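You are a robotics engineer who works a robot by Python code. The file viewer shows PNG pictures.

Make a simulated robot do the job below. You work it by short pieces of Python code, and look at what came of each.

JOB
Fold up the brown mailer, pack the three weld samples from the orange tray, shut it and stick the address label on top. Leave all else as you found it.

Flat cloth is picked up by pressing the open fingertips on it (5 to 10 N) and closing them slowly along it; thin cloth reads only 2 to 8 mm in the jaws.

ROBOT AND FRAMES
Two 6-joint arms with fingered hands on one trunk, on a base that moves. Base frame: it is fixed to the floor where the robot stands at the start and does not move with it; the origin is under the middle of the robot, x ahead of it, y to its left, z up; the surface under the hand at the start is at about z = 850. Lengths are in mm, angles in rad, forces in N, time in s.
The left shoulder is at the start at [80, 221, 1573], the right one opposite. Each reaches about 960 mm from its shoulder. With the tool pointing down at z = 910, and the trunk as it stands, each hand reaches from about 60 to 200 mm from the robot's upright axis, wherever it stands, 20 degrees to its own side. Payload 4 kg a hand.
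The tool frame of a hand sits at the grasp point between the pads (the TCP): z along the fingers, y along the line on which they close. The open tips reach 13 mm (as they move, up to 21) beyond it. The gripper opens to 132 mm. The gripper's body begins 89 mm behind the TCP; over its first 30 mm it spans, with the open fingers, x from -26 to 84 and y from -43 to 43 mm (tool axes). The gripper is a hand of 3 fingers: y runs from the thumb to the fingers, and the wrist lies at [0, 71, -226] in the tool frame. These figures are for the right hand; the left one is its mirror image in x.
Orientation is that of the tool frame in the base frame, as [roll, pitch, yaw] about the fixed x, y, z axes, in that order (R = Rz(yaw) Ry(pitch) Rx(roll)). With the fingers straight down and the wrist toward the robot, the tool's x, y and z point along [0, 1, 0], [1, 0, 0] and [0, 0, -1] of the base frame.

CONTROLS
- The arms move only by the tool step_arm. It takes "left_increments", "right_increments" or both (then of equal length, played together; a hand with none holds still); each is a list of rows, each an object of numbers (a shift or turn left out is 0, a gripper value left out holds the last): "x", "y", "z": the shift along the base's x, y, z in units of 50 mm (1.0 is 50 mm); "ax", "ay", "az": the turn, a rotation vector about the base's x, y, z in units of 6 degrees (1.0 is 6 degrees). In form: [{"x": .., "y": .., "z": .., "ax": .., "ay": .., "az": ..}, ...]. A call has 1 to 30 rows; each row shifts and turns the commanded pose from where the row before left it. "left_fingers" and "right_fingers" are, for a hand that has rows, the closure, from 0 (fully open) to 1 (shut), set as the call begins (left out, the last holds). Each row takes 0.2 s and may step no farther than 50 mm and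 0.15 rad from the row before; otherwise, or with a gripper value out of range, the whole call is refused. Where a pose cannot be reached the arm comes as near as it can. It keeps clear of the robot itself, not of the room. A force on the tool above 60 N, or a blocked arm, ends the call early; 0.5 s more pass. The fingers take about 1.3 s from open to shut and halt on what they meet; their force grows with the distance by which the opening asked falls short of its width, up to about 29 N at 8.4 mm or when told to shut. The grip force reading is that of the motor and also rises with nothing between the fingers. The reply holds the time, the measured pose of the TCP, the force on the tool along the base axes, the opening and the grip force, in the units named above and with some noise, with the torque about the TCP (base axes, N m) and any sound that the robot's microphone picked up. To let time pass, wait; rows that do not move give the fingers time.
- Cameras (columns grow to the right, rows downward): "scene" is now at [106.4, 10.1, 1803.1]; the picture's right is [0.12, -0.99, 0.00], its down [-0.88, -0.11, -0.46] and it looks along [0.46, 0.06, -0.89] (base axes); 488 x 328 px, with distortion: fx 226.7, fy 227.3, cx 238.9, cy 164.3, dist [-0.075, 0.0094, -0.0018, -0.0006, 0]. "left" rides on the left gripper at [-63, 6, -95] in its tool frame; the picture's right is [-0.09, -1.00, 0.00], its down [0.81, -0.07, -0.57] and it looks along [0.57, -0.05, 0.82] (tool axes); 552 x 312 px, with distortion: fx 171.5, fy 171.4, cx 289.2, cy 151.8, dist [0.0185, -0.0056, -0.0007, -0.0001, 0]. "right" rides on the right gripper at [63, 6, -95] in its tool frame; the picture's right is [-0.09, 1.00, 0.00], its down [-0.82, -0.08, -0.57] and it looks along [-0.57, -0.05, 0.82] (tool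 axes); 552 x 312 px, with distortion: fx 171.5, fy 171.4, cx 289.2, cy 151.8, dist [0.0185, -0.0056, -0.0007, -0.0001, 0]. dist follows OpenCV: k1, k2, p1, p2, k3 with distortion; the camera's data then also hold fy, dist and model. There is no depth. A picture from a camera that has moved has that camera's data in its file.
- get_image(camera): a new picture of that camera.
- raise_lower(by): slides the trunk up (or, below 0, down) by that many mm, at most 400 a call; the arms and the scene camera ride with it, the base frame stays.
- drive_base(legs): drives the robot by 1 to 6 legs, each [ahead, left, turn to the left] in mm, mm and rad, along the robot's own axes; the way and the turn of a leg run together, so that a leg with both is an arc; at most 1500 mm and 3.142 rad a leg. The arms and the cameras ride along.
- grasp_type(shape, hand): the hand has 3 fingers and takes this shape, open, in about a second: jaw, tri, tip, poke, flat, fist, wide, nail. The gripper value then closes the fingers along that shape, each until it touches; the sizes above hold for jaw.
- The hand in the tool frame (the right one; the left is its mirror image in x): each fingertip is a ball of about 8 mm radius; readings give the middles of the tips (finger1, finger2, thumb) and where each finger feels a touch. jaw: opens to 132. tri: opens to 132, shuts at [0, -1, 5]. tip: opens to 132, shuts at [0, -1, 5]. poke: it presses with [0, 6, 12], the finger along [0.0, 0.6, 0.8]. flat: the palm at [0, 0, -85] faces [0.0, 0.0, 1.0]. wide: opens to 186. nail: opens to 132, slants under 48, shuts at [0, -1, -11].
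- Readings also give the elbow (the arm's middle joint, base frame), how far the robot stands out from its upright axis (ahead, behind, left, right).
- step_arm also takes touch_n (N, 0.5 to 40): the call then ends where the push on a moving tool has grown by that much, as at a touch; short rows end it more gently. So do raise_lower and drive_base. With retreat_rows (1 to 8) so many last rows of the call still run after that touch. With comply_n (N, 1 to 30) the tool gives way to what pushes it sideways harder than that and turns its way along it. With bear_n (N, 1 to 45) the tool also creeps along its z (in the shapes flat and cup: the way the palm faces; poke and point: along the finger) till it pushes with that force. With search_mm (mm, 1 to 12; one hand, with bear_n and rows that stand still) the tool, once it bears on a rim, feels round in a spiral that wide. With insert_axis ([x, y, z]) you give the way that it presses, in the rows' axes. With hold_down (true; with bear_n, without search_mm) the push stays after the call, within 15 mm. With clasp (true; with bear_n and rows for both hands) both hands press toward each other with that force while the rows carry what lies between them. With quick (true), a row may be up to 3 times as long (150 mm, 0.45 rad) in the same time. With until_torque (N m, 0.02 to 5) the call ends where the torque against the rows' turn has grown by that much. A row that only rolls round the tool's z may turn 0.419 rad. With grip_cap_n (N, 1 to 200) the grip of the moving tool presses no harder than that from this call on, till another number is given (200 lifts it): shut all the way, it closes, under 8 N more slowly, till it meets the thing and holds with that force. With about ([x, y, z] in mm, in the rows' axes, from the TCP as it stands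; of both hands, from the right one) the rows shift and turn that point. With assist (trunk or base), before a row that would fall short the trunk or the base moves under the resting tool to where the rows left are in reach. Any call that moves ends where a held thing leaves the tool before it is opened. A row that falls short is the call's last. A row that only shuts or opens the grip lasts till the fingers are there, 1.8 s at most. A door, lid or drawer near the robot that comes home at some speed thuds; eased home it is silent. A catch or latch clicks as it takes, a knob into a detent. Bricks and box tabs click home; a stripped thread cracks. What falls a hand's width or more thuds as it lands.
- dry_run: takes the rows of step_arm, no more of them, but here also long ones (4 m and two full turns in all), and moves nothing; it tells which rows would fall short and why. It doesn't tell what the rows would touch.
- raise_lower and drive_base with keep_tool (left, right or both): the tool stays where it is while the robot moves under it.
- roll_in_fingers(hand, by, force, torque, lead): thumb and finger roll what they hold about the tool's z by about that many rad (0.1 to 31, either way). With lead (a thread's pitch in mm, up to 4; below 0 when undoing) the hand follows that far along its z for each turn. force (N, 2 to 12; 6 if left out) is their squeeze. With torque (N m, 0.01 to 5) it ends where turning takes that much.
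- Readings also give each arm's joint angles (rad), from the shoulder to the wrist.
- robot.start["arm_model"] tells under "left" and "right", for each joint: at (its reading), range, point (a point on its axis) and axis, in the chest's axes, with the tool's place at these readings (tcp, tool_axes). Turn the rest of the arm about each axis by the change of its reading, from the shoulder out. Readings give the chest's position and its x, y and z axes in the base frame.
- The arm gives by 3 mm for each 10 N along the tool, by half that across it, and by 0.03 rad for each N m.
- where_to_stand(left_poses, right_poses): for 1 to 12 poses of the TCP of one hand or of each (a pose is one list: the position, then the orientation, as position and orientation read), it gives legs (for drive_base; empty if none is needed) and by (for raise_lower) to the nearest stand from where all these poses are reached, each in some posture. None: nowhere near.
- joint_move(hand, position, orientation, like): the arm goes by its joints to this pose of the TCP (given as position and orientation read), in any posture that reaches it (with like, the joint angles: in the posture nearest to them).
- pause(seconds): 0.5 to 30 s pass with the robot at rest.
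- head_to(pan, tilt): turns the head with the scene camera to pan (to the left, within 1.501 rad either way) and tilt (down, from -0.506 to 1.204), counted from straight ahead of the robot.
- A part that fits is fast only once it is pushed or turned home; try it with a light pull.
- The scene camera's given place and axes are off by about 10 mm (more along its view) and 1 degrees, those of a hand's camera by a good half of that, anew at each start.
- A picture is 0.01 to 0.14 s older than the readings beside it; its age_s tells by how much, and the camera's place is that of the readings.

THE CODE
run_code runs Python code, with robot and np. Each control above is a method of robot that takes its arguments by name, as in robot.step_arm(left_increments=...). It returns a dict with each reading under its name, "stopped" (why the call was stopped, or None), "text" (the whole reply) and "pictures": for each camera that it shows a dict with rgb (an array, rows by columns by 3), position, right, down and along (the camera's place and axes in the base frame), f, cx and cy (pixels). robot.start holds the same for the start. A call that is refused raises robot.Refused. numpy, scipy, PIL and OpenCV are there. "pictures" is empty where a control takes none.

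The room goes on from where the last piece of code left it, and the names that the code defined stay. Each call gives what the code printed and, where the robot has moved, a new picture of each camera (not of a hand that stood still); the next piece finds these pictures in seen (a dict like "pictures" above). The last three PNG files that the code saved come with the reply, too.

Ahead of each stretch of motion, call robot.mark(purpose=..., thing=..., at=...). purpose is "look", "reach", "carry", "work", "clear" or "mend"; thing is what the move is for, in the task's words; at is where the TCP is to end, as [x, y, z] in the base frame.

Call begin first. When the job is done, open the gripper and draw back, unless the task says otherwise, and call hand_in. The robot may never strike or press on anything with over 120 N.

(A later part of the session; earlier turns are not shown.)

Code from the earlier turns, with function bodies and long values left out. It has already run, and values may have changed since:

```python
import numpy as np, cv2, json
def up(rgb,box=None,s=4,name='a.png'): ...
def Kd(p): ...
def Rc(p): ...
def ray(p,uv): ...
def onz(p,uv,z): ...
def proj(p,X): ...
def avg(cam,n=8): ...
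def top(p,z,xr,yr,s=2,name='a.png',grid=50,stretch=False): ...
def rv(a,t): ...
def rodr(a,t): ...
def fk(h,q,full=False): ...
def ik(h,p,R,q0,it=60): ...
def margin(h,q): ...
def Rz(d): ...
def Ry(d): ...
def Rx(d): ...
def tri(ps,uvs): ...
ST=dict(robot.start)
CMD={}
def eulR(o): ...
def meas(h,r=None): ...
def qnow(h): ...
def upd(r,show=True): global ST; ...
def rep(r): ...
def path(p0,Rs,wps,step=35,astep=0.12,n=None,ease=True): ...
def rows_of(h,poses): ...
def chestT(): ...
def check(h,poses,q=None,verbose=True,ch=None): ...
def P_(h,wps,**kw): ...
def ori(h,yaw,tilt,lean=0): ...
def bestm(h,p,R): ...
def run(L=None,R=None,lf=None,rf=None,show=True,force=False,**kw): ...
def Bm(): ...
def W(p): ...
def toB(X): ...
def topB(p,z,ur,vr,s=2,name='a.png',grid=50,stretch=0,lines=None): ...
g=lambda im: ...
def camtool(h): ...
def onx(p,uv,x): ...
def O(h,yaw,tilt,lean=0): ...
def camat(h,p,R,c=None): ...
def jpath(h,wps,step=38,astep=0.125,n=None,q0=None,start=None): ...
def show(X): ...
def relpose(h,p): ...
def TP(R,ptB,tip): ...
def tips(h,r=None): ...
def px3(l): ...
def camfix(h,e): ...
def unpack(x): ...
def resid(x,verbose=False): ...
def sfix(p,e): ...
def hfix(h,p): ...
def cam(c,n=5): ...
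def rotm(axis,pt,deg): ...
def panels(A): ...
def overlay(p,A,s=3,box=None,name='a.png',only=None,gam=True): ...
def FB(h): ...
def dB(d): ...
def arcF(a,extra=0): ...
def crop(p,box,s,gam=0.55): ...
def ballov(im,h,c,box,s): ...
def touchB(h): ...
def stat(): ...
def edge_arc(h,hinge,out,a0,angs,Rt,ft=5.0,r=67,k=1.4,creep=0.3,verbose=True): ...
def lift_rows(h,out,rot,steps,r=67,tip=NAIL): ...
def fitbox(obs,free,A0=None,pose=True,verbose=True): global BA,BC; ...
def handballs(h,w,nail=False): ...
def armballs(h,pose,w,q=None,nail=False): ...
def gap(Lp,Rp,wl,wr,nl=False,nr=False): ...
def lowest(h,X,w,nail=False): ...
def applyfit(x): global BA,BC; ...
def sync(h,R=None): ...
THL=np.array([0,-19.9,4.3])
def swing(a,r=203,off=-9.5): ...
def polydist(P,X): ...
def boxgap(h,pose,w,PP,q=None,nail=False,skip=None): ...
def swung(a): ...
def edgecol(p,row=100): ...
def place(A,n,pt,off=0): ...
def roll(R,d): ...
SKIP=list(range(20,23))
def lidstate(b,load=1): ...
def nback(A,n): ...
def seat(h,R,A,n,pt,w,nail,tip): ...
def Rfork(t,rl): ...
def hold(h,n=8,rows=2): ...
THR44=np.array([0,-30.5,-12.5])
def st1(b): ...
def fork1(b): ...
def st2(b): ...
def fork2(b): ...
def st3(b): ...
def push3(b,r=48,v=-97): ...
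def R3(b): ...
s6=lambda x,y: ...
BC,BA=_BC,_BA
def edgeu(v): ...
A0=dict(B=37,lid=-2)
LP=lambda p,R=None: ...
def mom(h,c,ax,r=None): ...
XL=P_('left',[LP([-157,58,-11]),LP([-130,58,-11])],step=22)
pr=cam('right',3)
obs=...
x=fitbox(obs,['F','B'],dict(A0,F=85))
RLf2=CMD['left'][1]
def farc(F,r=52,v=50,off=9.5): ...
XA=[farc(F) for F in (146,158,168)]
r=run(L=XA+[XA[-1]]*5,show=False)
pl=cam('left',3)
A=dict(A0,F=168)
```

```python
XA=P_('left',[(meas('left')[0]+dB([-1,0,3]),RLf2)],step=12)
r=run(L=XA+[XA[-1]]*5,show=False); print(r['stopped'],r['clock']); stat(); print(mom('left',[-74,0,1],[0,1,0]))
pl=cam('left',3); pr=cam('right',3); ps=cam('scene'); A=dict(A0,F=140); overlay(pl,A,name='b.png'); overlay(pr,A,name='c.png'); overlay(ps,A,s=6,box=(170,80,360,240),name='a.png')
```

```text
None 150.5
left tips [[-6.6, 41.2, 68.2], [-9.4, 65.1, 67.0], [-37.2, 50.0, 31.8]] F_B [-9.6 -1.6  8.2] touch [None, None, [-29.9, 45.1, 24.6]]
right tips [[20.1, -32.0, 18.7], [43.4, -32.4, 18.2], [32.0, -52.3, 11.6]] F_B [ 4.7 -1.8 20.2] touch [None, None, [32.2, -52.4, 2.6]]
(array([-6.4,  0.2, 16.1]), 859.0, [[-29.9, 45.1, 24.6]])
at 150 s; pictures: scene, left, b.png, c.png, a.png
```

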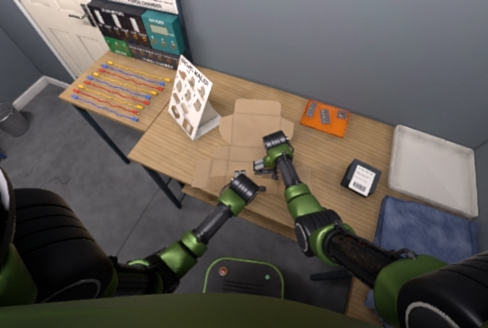

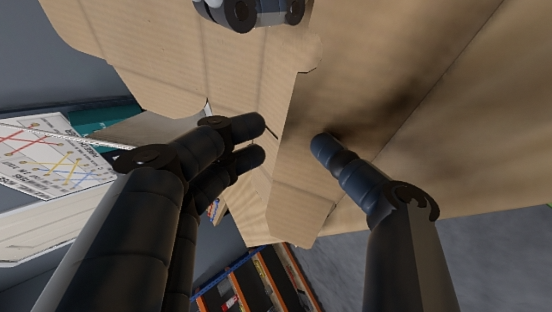

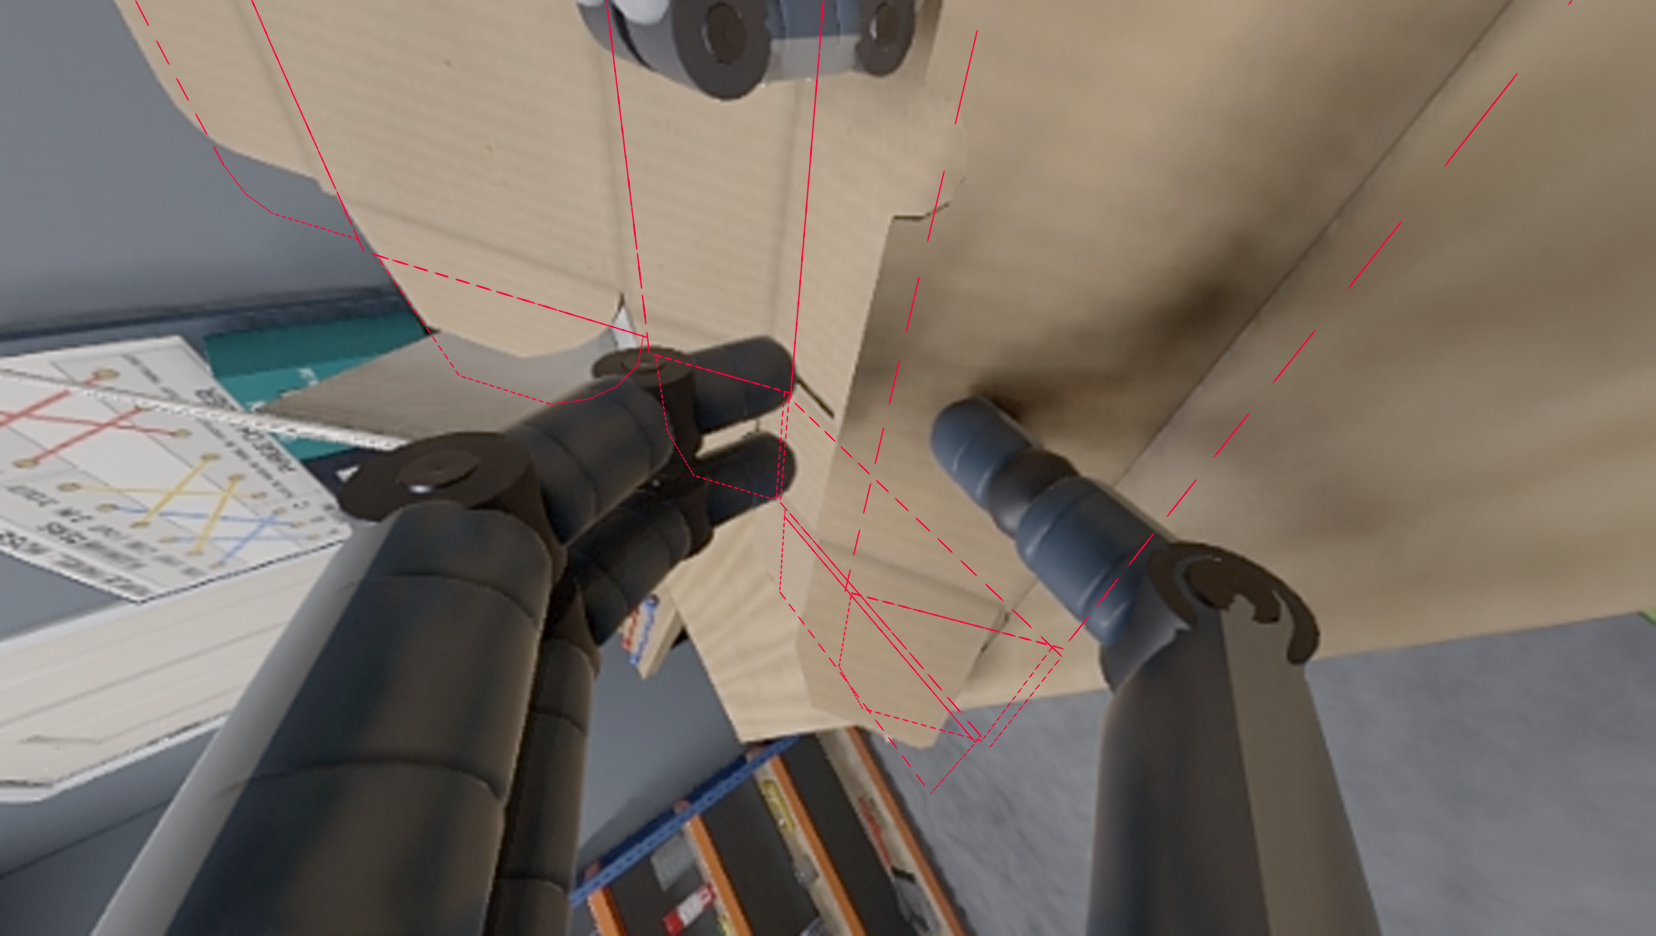

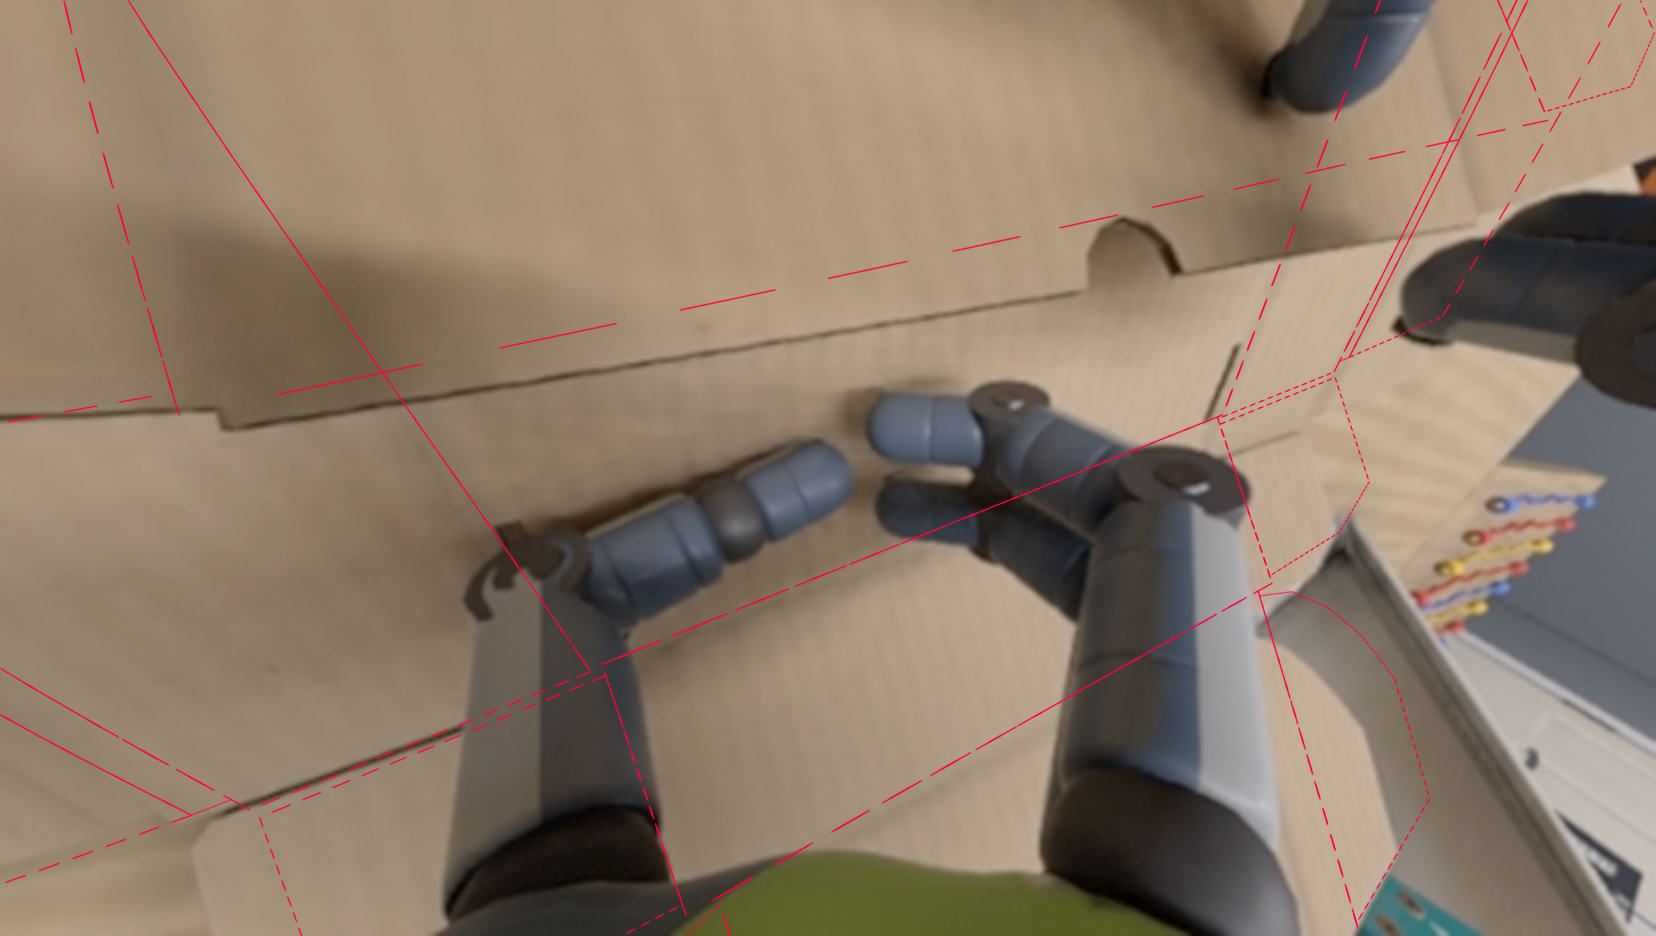

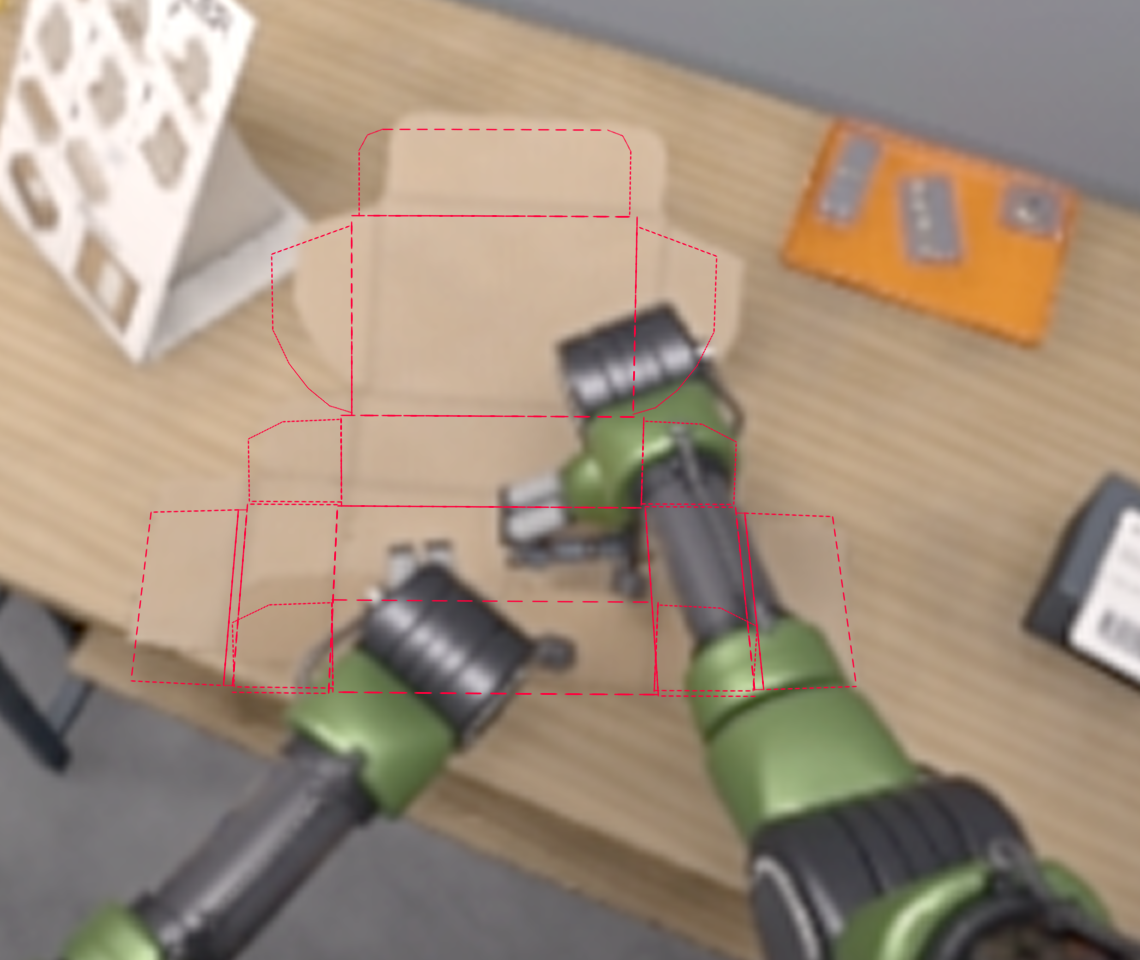

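```python
obs=[(pl,'base',(-75,114),(1005,613)),(pl,'lid',(142,104.5),(622,296)),(pl,'base',(24,109.3),(834,416)),(pl,'F',(-141,11),(893,218)),(pl,'F',((-141,-100),(-141,100)),(850,400)),(pl,'lid',(288,104.5),(336,192)),
(pr,'F',(-141,-11),(1088,291)),(pr,'F',(-141,11),(1182,274)),(pr,'F',(-141,-112.5),(225,428)),(pr,'base',(24,109.3),(1240,345)),(pr,'base',(54,109.3),(1208,418)),(pr,'SR',((75,-120),(75,-183.5)),(300,785)),(ps,'SL2',(67.5,256),s6(165,480))]
x=fitbox(obs,['F','B'],dict(A0,F=145)); applyfit(x); print(BC,BA); stat()
```

```text
shift [ 9.8 -1.6 -4.5] {'F': 141.1, 'B': 36.9} res [ 0.7  1.   1.5  0.1 -0.9  1.2 -1.8  3.6 -1.1 -0.3 -0.3 -2.1 -0.9 -0.9
 -0.8 -0.3  0.8 -1.3  0.1 -1.1  1.  -0.3 -0.2 -0.6]
[477.9 181.8 849.9] 29.70133708728632
left tips [[-19.7, 41.4, 68.2], [-24.3, 65.1, 67.0], [-50.9, 47.8, 31.8]] F_B [-9.4 -2.4  8.2] touch [None, None, [-43.2, 43.5, 24.6]]
right tips [[12.7, -29.5, 18.7], [35.9, -28.1, 18.2], [26.1, -48.8, 11.6]] F_B [ 4.9 -1.4 20.2] touch [None, None, [26.3, -48.8, 2.6]]
at 150 s; pictures: none, as the robot has not moved
```

```python
def farc(F,r=52,v=50,off=9.5): return (TP(RLf2,place(dict(F=F),'F',(-74-r,v),-off),THL),RLf2)
robot.mark(purpose='work',thing='front wall of the mailer (ease it back)',at=farc(70)[0].tolist())
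for seq in ([(130,42),(118,46)],[(104,50),(90,53)],[(80,54),(70,55)]):
    XA=[farc(F,rr) for F,rr in seq]
    r=run(L=XA+[XA[-1]]*6,show=False); m=mom('left',[-74,0,1],[0,1,0]); t=tips('left')[2]
    print(r['clock'],seq[-1],m,t.round(1))
    if m[1] is None: break
pl=cam('left',3); A=dict(A0,F=70); overlay(pl,A,name='b.png')
```

```text
152.4 (118, 46) (array([-2.3, -0.3,  0.4]), 95.0, [[-53.4, 45.4, 38.1]]) [-63.   49.5  46.1]
154.9 (90, 53) (array([-0.2, -0.1, -0. ]), None) [-83.7  53.7  52.4]
at 155 s; pictures: scene, left, b.png
```

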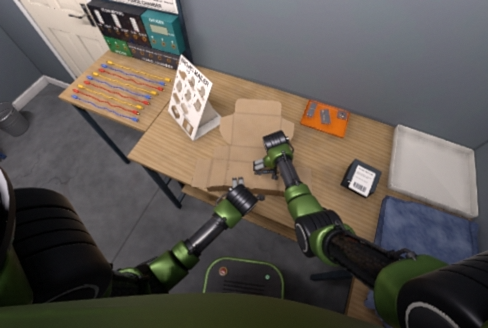

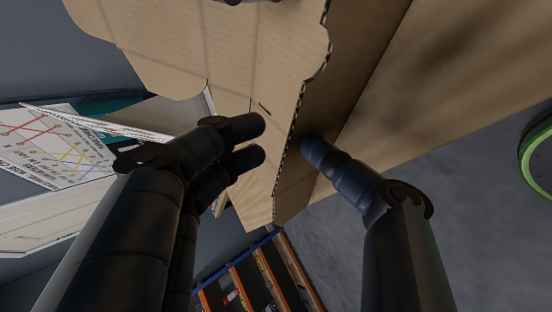

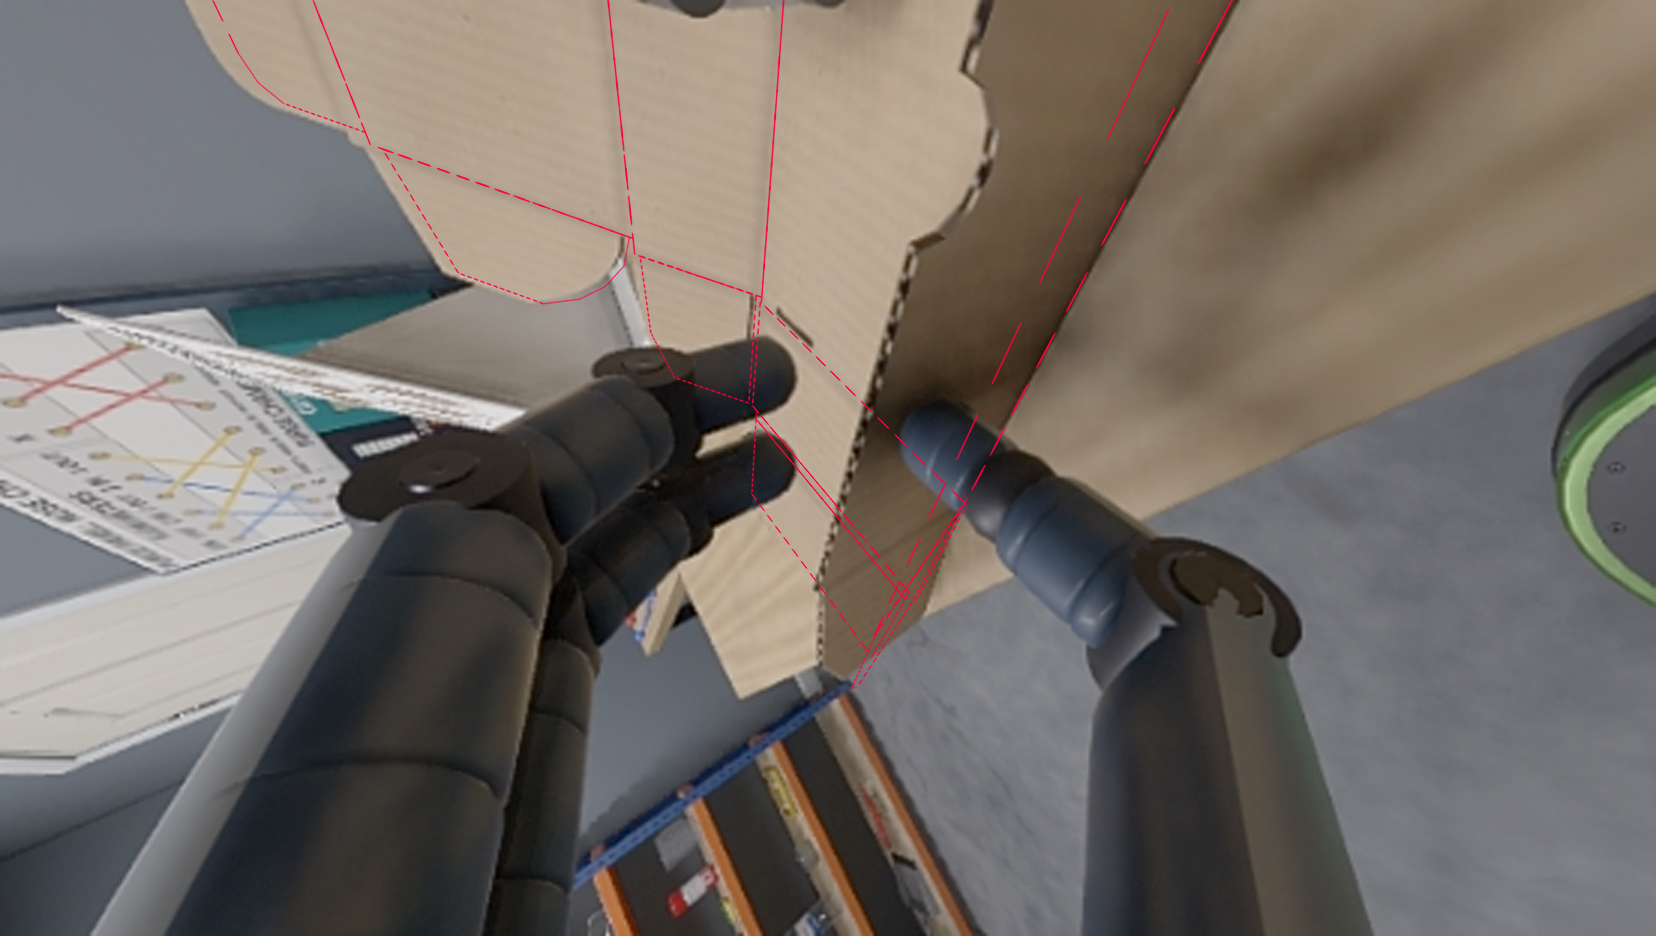

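```python
A0=dict(B=37,lid=-2,F=90)
RP=O('left',0,19); pp=W([-77,36,52])
XL=P_('left',[(W([-76,42,62]),O('left',0,32)),(pp,RP)],step=14)
check('left',XL); print(gap(XL,None,22,4,False,True))
for p in XL: print(toB(p[0]).round(),boxgap('left',p,22,{k:panels(A0)[k] for k in('F',)}))
def R4(b): return roll(O('right',np.interp(b,[37,50,110,140],[86,86,76,70]),np.interp(b,[37,50,115,140],[50,54,70,68])),-np.interp(b,[37,50,95,116,140],[27,32,56,66,66]))
def st4(b): return dict(F=88,B=b,lid=min(-1,116-b))
def fork3(b,r=59,v=-99): return (TP(R4(b),place(st4(b),'B',(74+r,v),-10),THR44),R4(b))
X=[fork3(b) for b in range(37,141,8)]+[fork3(140)]
qs,_,_=check('right',path(*CMD['right'],X[:1],step=60,astep=.2)+X); qs=qs[-len(X):]
for b,p,q in zip(list(range(37,141,8))+[140],X,qs):
    PP=panels(st4(b)); print(b,toB(p[0]).round(),boxgap('right',p,44,{k:PP[k] for k in('B','BR','DR','lid','F','FR')},q,True,SKIP),lowest('right',[p],44,True),margin('right',q).round(2).min())
print(gap([(pp,RP)],path(*CMD['right'],X[:1],step=60,astep=.2)+X,2,44,False,True))
```

```text
left n 5 min margin 0.02 bad [] q [-0.45, 0.03, 1.63, 0.19, -1.98, 0.53]
[67, 63, 61, 59, 46]
[-75.  49.  69.] {'F': 3}
[-75.  45.  66.] {'F': 6}
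[-76.  42.  62.] {'F': 8}
[-76.  39.  57.] {'F': 7}
[-77.  36.  52.] {'F': 7}
right n 17 min margin 0.24 bad [] q [0.01, -0.06, 1.36, 0.92, -0.54, -2.64]
37 [115. -71.  41.] {'B': 12, 'BR': 1, 'DR': 8, 'lid': 19, 'F': 113, 'FR': 105} [15] 0.86
45 [109. -72.  49.] {'B': 13, 'BR': 2, 'DR': 10, 'lid': 20, 'F': 111, 'FR': 101} [20] 0.92
53 [103. -73.  56.] {'B': 14, 'BR': 3, 'DR': 12, 'lid': 20, 'F': 107, 'FR': 95} [26] 0.98
61 [ 95. -74.  61.] {'B': 15, 'BR': 4, 'DR': 12, 'lid': 21, 'F': 101, 'FR': 88} [31] 0.92
69 [ 87. -74.  65.] {'B': 16, 'BR': 6, 'DR': 11, 'lid': 22, 'F': 95, 'FR': 80} [36] 0.85
77 [ 78. -75.  68.] {'B': 16, 'BR': 6, 'DR': 7, 'lid': 22, 'F': 89, 'FR': 71} [40] 0.78
85 [ 69. -75.  70.] {'B': 16, 'BR': 7, 'DR': 5, 'lid': 20, 'F': 83, 'FR': 62} [42] 0.69
93 [ 60. -76.  71.] {'B': 16, 'BR': 8, 'DR': 4, 'lid': 17, 'F': 74, 'FR': 53} [44] 0.59
101 [ 51. -76.  70.] {'B': 16, 'BR': 8, 'DR': 3, 'lid': 15, 'F': 61, 'FR': 44} [41] 0.48
109 [ 42. -76.  68.] {'B': 16, 'BR': 8, 'DR': 3, 'lid': 11, 'F': 48, 'FR': 35} [33] 0.35
117 [ 34. -76.  65.] {'B': 15, 'BR': 8, 'DR': 0, 'lid': 7, 'F': 35, 'FR': 27} [25] 0.24
125 [ 26. -75.  62.] {'B': 14, 'BR': 7, 'DR': 0, 'lid': 5, 'F': 28, 'FR': 17} [23] 0.28
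133 [ 20. -75.  58.] {'B': 14, 'BR': 7, 'DR': -2, 'lid': 4, 'F': 20, 'FR': 8} [20] 0.32
140 [ 15. -74.  53.] {'B': 13, 'BR': 5, 'DR': -5, 'lid': 2, 'F': 13, 'FR': 0} [17] 0.36
[77, 108, 143, 143, 139, 135, 130, 120, 111, 102, 94, 87, 82, 75, 69, 64, 60]
at 155 s; pictures: none, as the robot has not moved
```

```python
out=[]
q0=qs[-1]; c,C=chestT()
for yaw in (55,62,70,78,86):
  for tilt in (52,60,68,76):
    for ro in (-55,-65,-75,-85):
        R=roll(O('right',yaw,tilt),ro); p=TP(R,place(st4(140),'B',(74+59,-99),-10),THR44)
        q,e=ik('right',C.T@(p-c),C.T@R,q0)
        if e>1: continue
        PP=panels(st4(140)); gp=boxgap('right',(p,R),44,{k:PP[k] for k in('BR','DR','lid','F','FR')},q,True,SKIP); lo=lowest('right',[(p,R)],44,True)[0]
        out.append((min(gp['DR']+8,gp['lid']+6,gp['FR'],gp['F'],gp['BR']+4,lo-6),yaw,tilt,ro,gp,lo,round(float(margin('right',q).min()),2)))
out.sort(key=lambda o:-o[0])
for o in out[:14]: print(o)
```

```text
(2, 78, 76, -55, {'BR': 1, 'DR': -3, 'lid': -4, 'F': 26, 'FR': 4}, 15, 0.33)
(2, 86, 68, -65, {'BR': 10, 'DR': -6, 'lid': 8, 'F': 16, 'FR': 17}, 18, 0.07)
(2, 86, 76, -55, {'BR': 4, 'DR': -6, 'lid': -2, 'F': 28, 'FR': 16}, 15, 0.21)
(1, 78, 68, -65, {'BR': 8, 'DR': -7, 'lid': 5, 'F': 14, 'FR': 10}, 18, 0.2)
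(0, 70, 68, -65, {'BR': 5, 'DR': -5, 'lid': 1, 'F': 14, 'FR': 0}, 18, 0.4)
(-2, 70, 76, -65, {'BR': 0, 'DR': 5, 'lid': 2, 'F': 10, 'FR': 0}, 4, 0.12)
(-2, 78, 60, -75, {'BR': 14, 'DR': -10, 'lid': 14, 'F': 5, 'FR': 7}, 23, 0.06)
(-2, 78, 76, -65, {'BR': 5, 'DR': 2, 'lid': 5, 'F': 11, 'FR': 10}, 4, 0.01)
(-2, 86, 68, -55, {'BR': 7, 'DR': -10, 'lid': -1, 'F': 30, 'FR': 17}, 28, 0.35)
(-3, 62, 68, -75, {'BR': 6, 'DR': -4, 'lid': 6, 'F': 3, 'FR': -3}, 9, 0.21)
(-4, 70, 68, -55, {'BR': 1, 'DR': -9, 'lid': -8, 'F': 30, 'FR': -4}, 28, 0.72)
(-5, 55, 60, -85, {'BR': 10, 'DR': -8, 'lid': 11, 'F': 1, 'FR': -5}, 16, 0.8)
(-5, 70, 76, -55, {'BR': -4, 'DR': 0, 'lid': -7, 'F': 25, 'FR': -5}, 15, 0.48)
(-5, 78, 68, -55, {'BR': 4, 'DR': -13, 'lid': -4, 'F': 29, 'FR': 5}, 28, 0.51)
at 155 s; pictures: none, as the robot has not moved
```

```python
def R4(b): return roll(O('right',np.interp(b,[37,50,110,140],[86,86,78,79]),np.interp(b,[37,50,115,140],[50,54,70,70])),-np.interp(b,[37,50,95,116,140],[27,32,54,62,62]))
RP=O('left',0,23); pp=W([-77,36,52])
XL=P_('left',[(W([-76,42,62]),O('left',0,34)),(pp,RP)],step=14)
check('left',XL)
robot.mark(purpose='reach',thing='front wall of the mailer (hold it)',at=pp.tolist())
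r=run(L=XL,show=False); stat()
r=run(L=[XL[-1]],lf=1.0,grip_cap_n=20); stat()
r=hold('left',13,rows=3); rep(r); stat()
pl=cam('left',3); overlay(pl,dict(A0,F=86),name='b.png')
```

```text
left n 5 min margin 0.09 bad [] q [-0.47, -0.01, 1.67, 0.15, -1.92, 0.54]
left tips [[-57.3, 25.8, 54.0], [-57.8, 49.9, 52.9], [-93.7, 38.6, 38.5]] F_B [-0.5  0.1  0.1] touch None
right tips [[14.3, -29.2, 19.8], [37.6, -27.8, 19.2], [27.6, -46.9, 11.7]] F_B [ 2.2 -1.6 21.3] touch [None, None, [27.2, -48.1, 2.5]]
t=158.2 stop=None
 l p=[392.9, 176.0, 899.4] F=[-1.3, -1.3, 0.1] T=[-0.01, 0.07, -0.02] w=1.1 g=20.0
 r p=[516.8, 165.9, 855.9] F=[3.7, -1.1, 21.4] T=[-0.27, -0.21, 0.04] w=3.9 g=0.0
  left_mean force: [-0.4, -0.41, -0.37]
  left_touch: [[-11.0, -0.4, 2.9], [12.0, 0.4, 2.9], [0.0, -3.3, 4.6]]
  right_mean force: [3.66, 0.23, 21.25]
  right_still pressing with: 22
  right_touch: [None, None, [0.4, -15.5, -3.8]]
  left joints allow a turn about the tool's z of: [3.665, -2.269]
   left off [-0.3  1.  -2.5] rot [ 0.2 -0.2  0. ]
left tips [[-70.8, 25.0, 47.8], [-70.7, 49.1, 46.9], [-84.2, 37.0, 43.1]] F_B [-1.8 -0.5  0.1] touch [[-75.9, 26.0, 46.7], [-75.2, 49.0, 47.0], [-77.9, 37.0, 44.0]]
right tips [[13.9, -29.5, 20.4], [37.1, -28.1, 19.8], [27.3, -49.1, 11.8]] F_B [ 2.7 -2.8 21.4] touch [None, None, [26.9, -48.7, 2.6]]
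t=159.3 stop=None
 l p=[392.8, 175.2, 896.3] F=[-1.9, 1.1, 13.1] T=[-0.02, 0.02, -0.03] w=3.0 g=19.9
 r p=[516.9, 165.6, 855.7] F=[3.3, -0.3, 21.8] T=[-0.27, -0.2, 0.05] w=3.7 g=0.1
  left_mean force: [-2.97, 0.42, 8.61]
  left_still pressing with: 13
  left_touch: [[-10.6, 0.9, 1.6], [11.5, 0.6, 2.6], [-0.1, -1.9, 3.7]]
  right_mean force: [4.14, 0.44, 21.04]
  right_still pressing with: 22
  right_touch: [None, None, [0.1, -14.6, -3.8]]
  left joints allow a turn about the tool's z of: [3.665, -2.269]
left tips [[-70.6, 24.1, 45.8], [-69.7, 48.6, 44.8], [-82.7, 36.2, 41.5]] F_B [-1.1  1.9 13.1] touch [[-75.7, 25.8, 45.3], [-75.6, 47.9, 44.3], [-77.5, 36.3, 42.2]]
right tips [[13.8, -29.9, 20.2], [37.1, -28.4, 19.6], [27.2, -48.5, 12.5]] F_B [ 2.7 -1.9 21.8] touch [None, None, [27.1, -48.2, 2.8]]
at 159 s; pictures: scene, left, b.png
```

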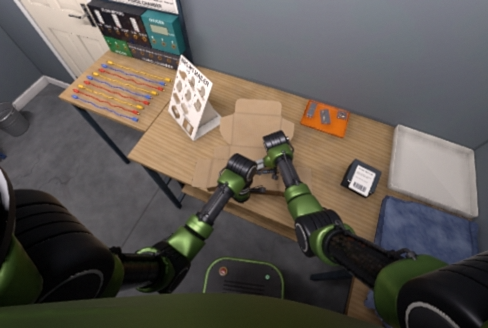

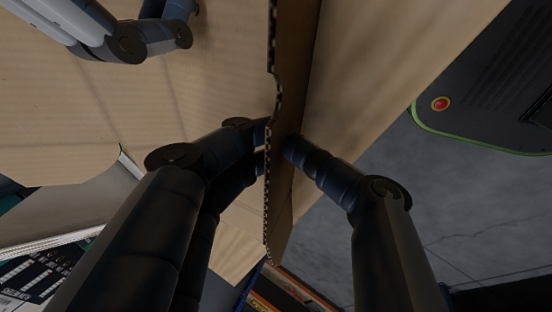

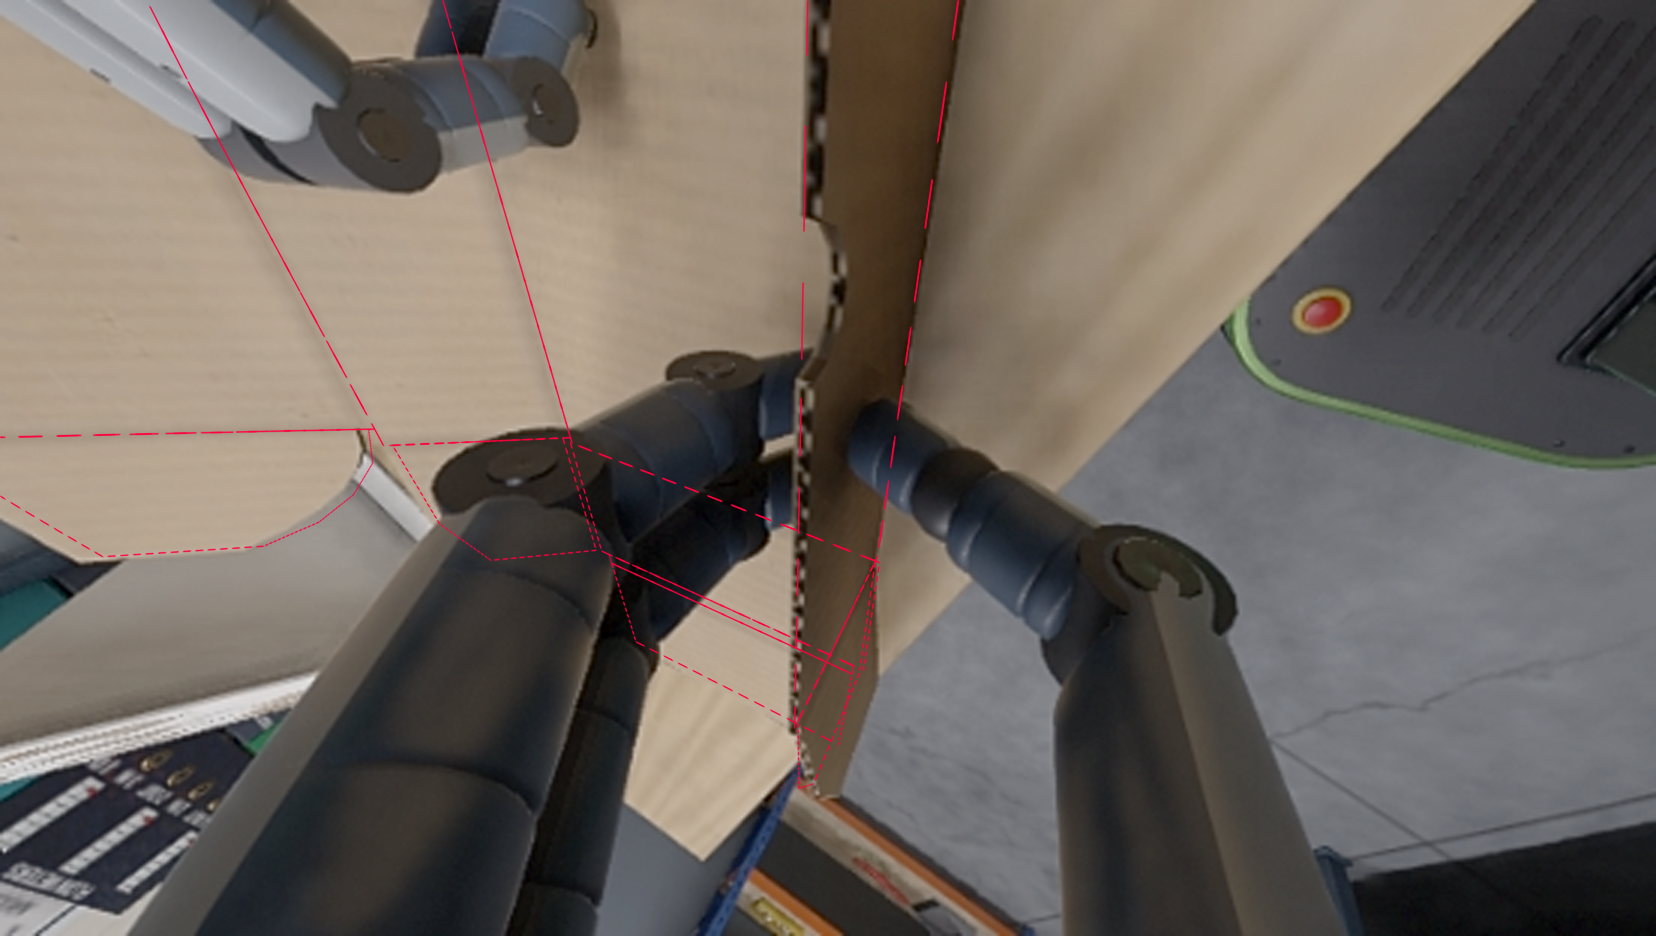

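```python
sync('right')
def f3(r,v,off,b=37): return (TP(R4(b),place(dict(B=b),'B',(74+r,v),off),THR44),R4(b))
wps=[(CMD['right'][0]+dB([0,-8,28]),None),f3(72,-165,30),f3(86,-186,10),f3(86,-184,-16),f3(70,-138,-15),f3(61,-99,-13)]
X=P_('right',wps[:3],step=32); X+=path(*X[-1],wps[3:],step=20)
qs,_,_=check('right',X); PP=panels(dict(A0,F=86))
for p,q in zip(X,qs): print(toB(p[0]+p[1]@THR44).round(),boxgap('right',p,44,{k:PP[k] for k in('B','BR','DR','lid','F','FR')},q,True),lowest('right',[p],44,True))
print(gap(None,X,2,44,False,True))
```

```text
right n 13 min margin 0.46 bad [] q [-0.08, 0.47, 0.86, 0.22, -1.01, -1.88]
[ 29. -74.  31.] {'B': 45, 'BR': 48, 'DR': 85, 'lid': 84, 'F': 51, 'FR': 57} [22]
[ 46. -93.  38.] {'B': 38, 'BR': 39, 'DR': 71, 'lid': 70, 'F': 61, 'FR': 62} [30]
[  63. -112.   46.] {'B': 33, 'BR': 33, 'DR': 58, 'lid': 57, 'F': 76, 'FR': 73} [37]
[  80. -131.   53.] {'B': 33, 'BR': 24, 'DR': 46, 'lid': 47, 'F': 99, 'FR': 86} [45]
[  98. -149.   61.] {'B': 41, 'BR': 21, 'DR': 39, 'lid': 48, 'F': 124, 'FR': 104} [51]
[ 116. -167.   68.] {'B': 53, 'BR': 23, 'DR': 35, 'lid': 60, 'F': 152, 'FR': 123} [54]
[ 137. -186.   61.] {'B': 62, 'BR': 27, 'DR': 33, 'lid': 59, 'F': 174, 'FR': 143} [47]
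[ 148. -185.   45.] {'B': 47, 'BR': 26, 'DR': 27, 'lid': 44, 'F': 179, 'FR': 147} [32]
[ 149. -172.   38.] {'B': 34, 'BR': 20, 'DR': 20, 'lid': 30, 'F': 172, 'FR': 141} [24]
[ 144. -154.   34.] {'B': 26, 'BR': 11, 'DR': 17, 'lid': 21, 'F': 156, 'FR': 130} [21]
[ 139. -136.   31.] {'B': 19, 'BR': 7, 'DR': 11, 'lid': 20, 'F': 142, 'FR': 122} [17]
[ 135. -118.   29.] {'B': 6, 'BR': 5, 'DR': 7, 'lid': 10, 'F': 129, 'FR': 116} [15]
[131. -99.  27.] {'B': 4, 'BR': 3, 'DR': 7, 'lid': 6, 'F': 118, 'FR': 111} [14]
[55, 80, 106, 131, 153, 177, 190, 189, 182, 173, 164, 156, 146]
at 159 s; pictures: none, as the robot has not moved
```

```python
robot.mark(purpose='reach',thing='back wall of the mailer',at=X[-1][0].tolist())
r=run(R=X[:1],show=False)
r=run(R=X[1:7],rf=0.667,show=False); print(r['stopped']); sync('right'); stat()
pr=cam('right',3); overlay(pr,dict(A0,F=86),name='c.png')
```

```text
None
left tips [[-68.9, 24.6, 46.4], [-68.0, 49.1, 45.4], [-81.1, 36.6, 42.1]] F_B [-1.2  3.2 11.8] touch [[-74.3, 25.0, 46.1], [-73.6, 48.0, 45.3], [-76.6, 37.0, 41.5]]
right tips [[96.2, -154.4, 85.6], [118.9, -148.7, 93.4], [132.9, -189.8, 48.4]] F_B [ 0.3  0.1 -0.8] touch None
at 163 s; pictures: scene, right, c.png
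```

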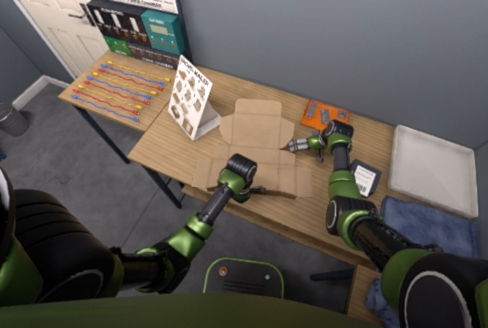

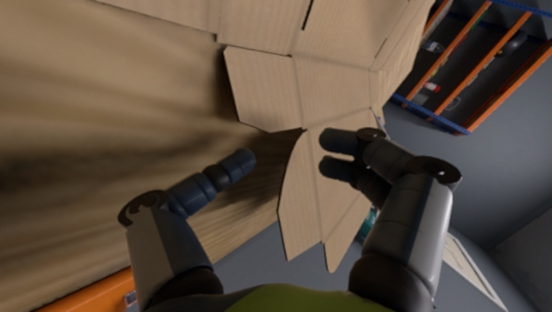

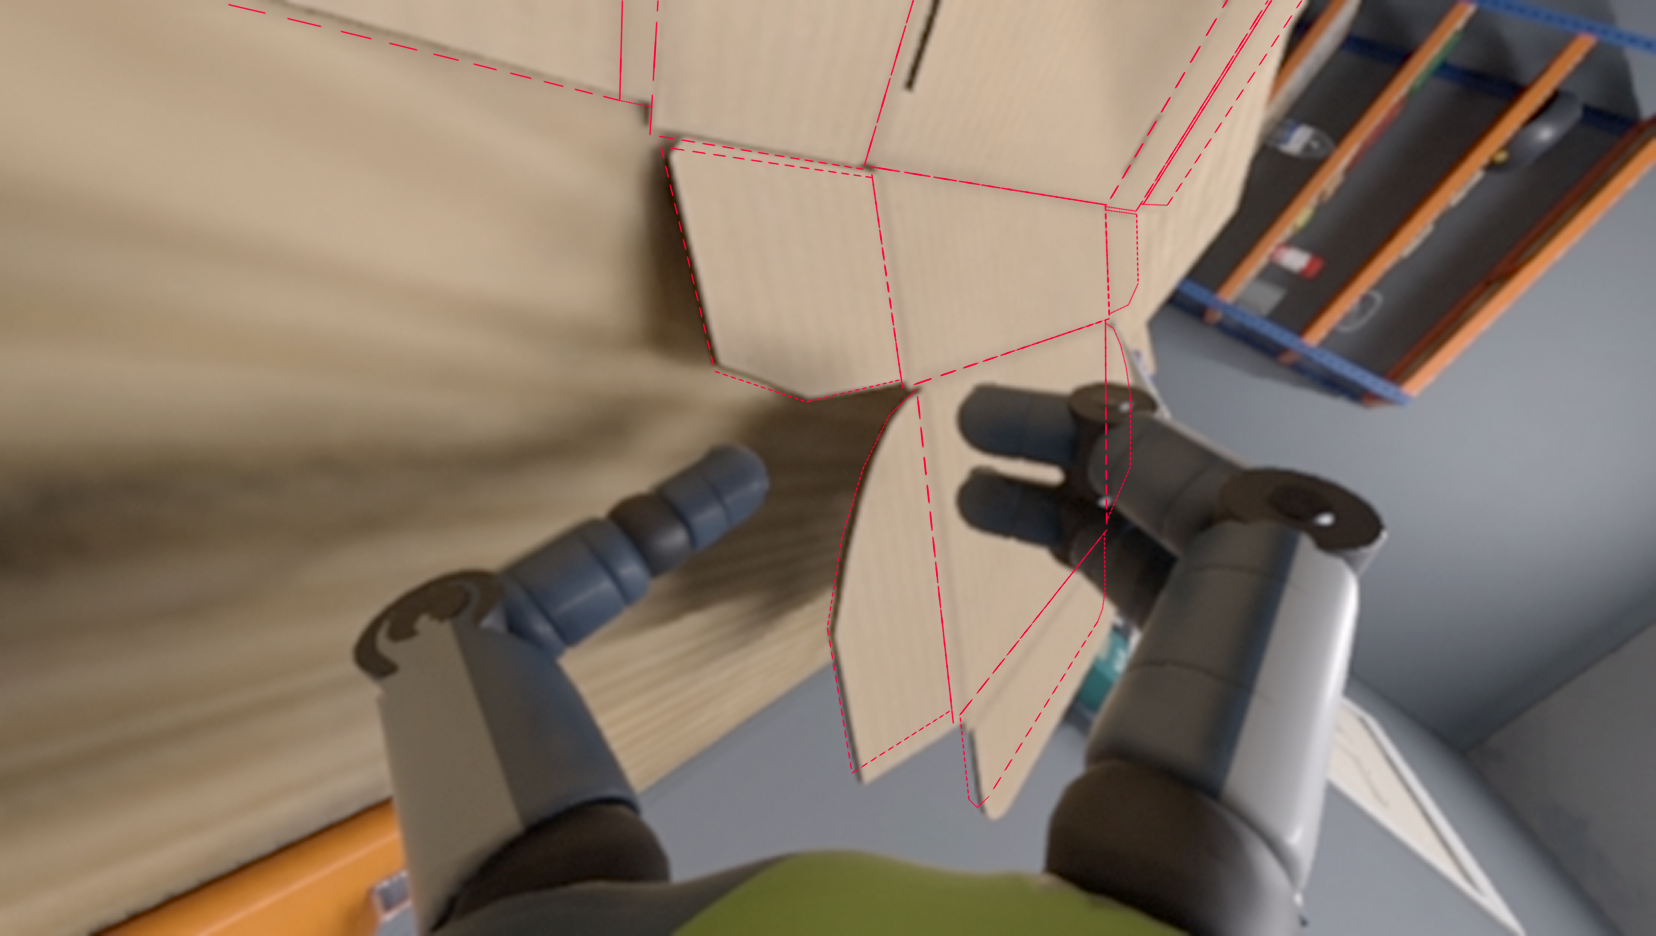

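```python
X=P_('right',wps[3:],step=22)
r=run(R=X,show=False); stat()
XA=[fork3(b) for b in range(45,118,9)]
check('right',XA)
robot.mark(purpose='work',thing='back wall of the mailer (fold it)',at=fork3(140)[0].tolist())
r=run(R=XA+[XA[-1]]*3,show=False); print(r['stopped'],r['clock']); stat(); print(mom('right',[74,0,1],[0,-1,0]))
pl=cam('left',3); pr=cam('right',3); A=dict(st4(117),F=86); overlay(pl,A,name='b.png'); overlay(pr,A,name='c.png')
```

```text
left tips [[-69.1, 24.5, 46.5], [-68.2, 49.0, 45.5], [-81.2, 36.6, 42.2]] F_B [-1.7  2.6 13.6] touch [[-74.3, 25.7, 45.6], [-74.1, 48.3, 43.9], [-77.3, 35.9, 42.7]]
right tips [[93.1, -60.4, 65.1], [115.9, -54.8, 72.8], [129.9, -96.0, 28.0]] F_B [-0.7 -0.1 -0.3] touch None
right n 9 min margin 0.29 bad [] q [0.06, 0.05, 1.27, 0.97, -0.73, -2.71]
None 167.4
left tips [[-69.3, 24.8, 46.7], [-68.4, 49.3, 45.7], [-83.6, 36.9, 41.5]] F_B [-3.7  3.2 12.9] touch [[-75.1, 25.5, 45.9], [-73.6, 49.3, 45.5], [-76.8, 37.6, 42.1]]
right tips [[-0.5, -77.1, 76.5], [12.9, -72.0, 96.7], [57.4, -96.5, 60.4]] F_B [4.4 1.2 1. ] touch [None, None, [50.2, -96.5, 56.8]]
(array([4.2, 0.3, 0.3]), 239.0, [[50.2, -96.5, 56.8]])
at 167 s; pictures: scene, right, b.png, c.png
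```

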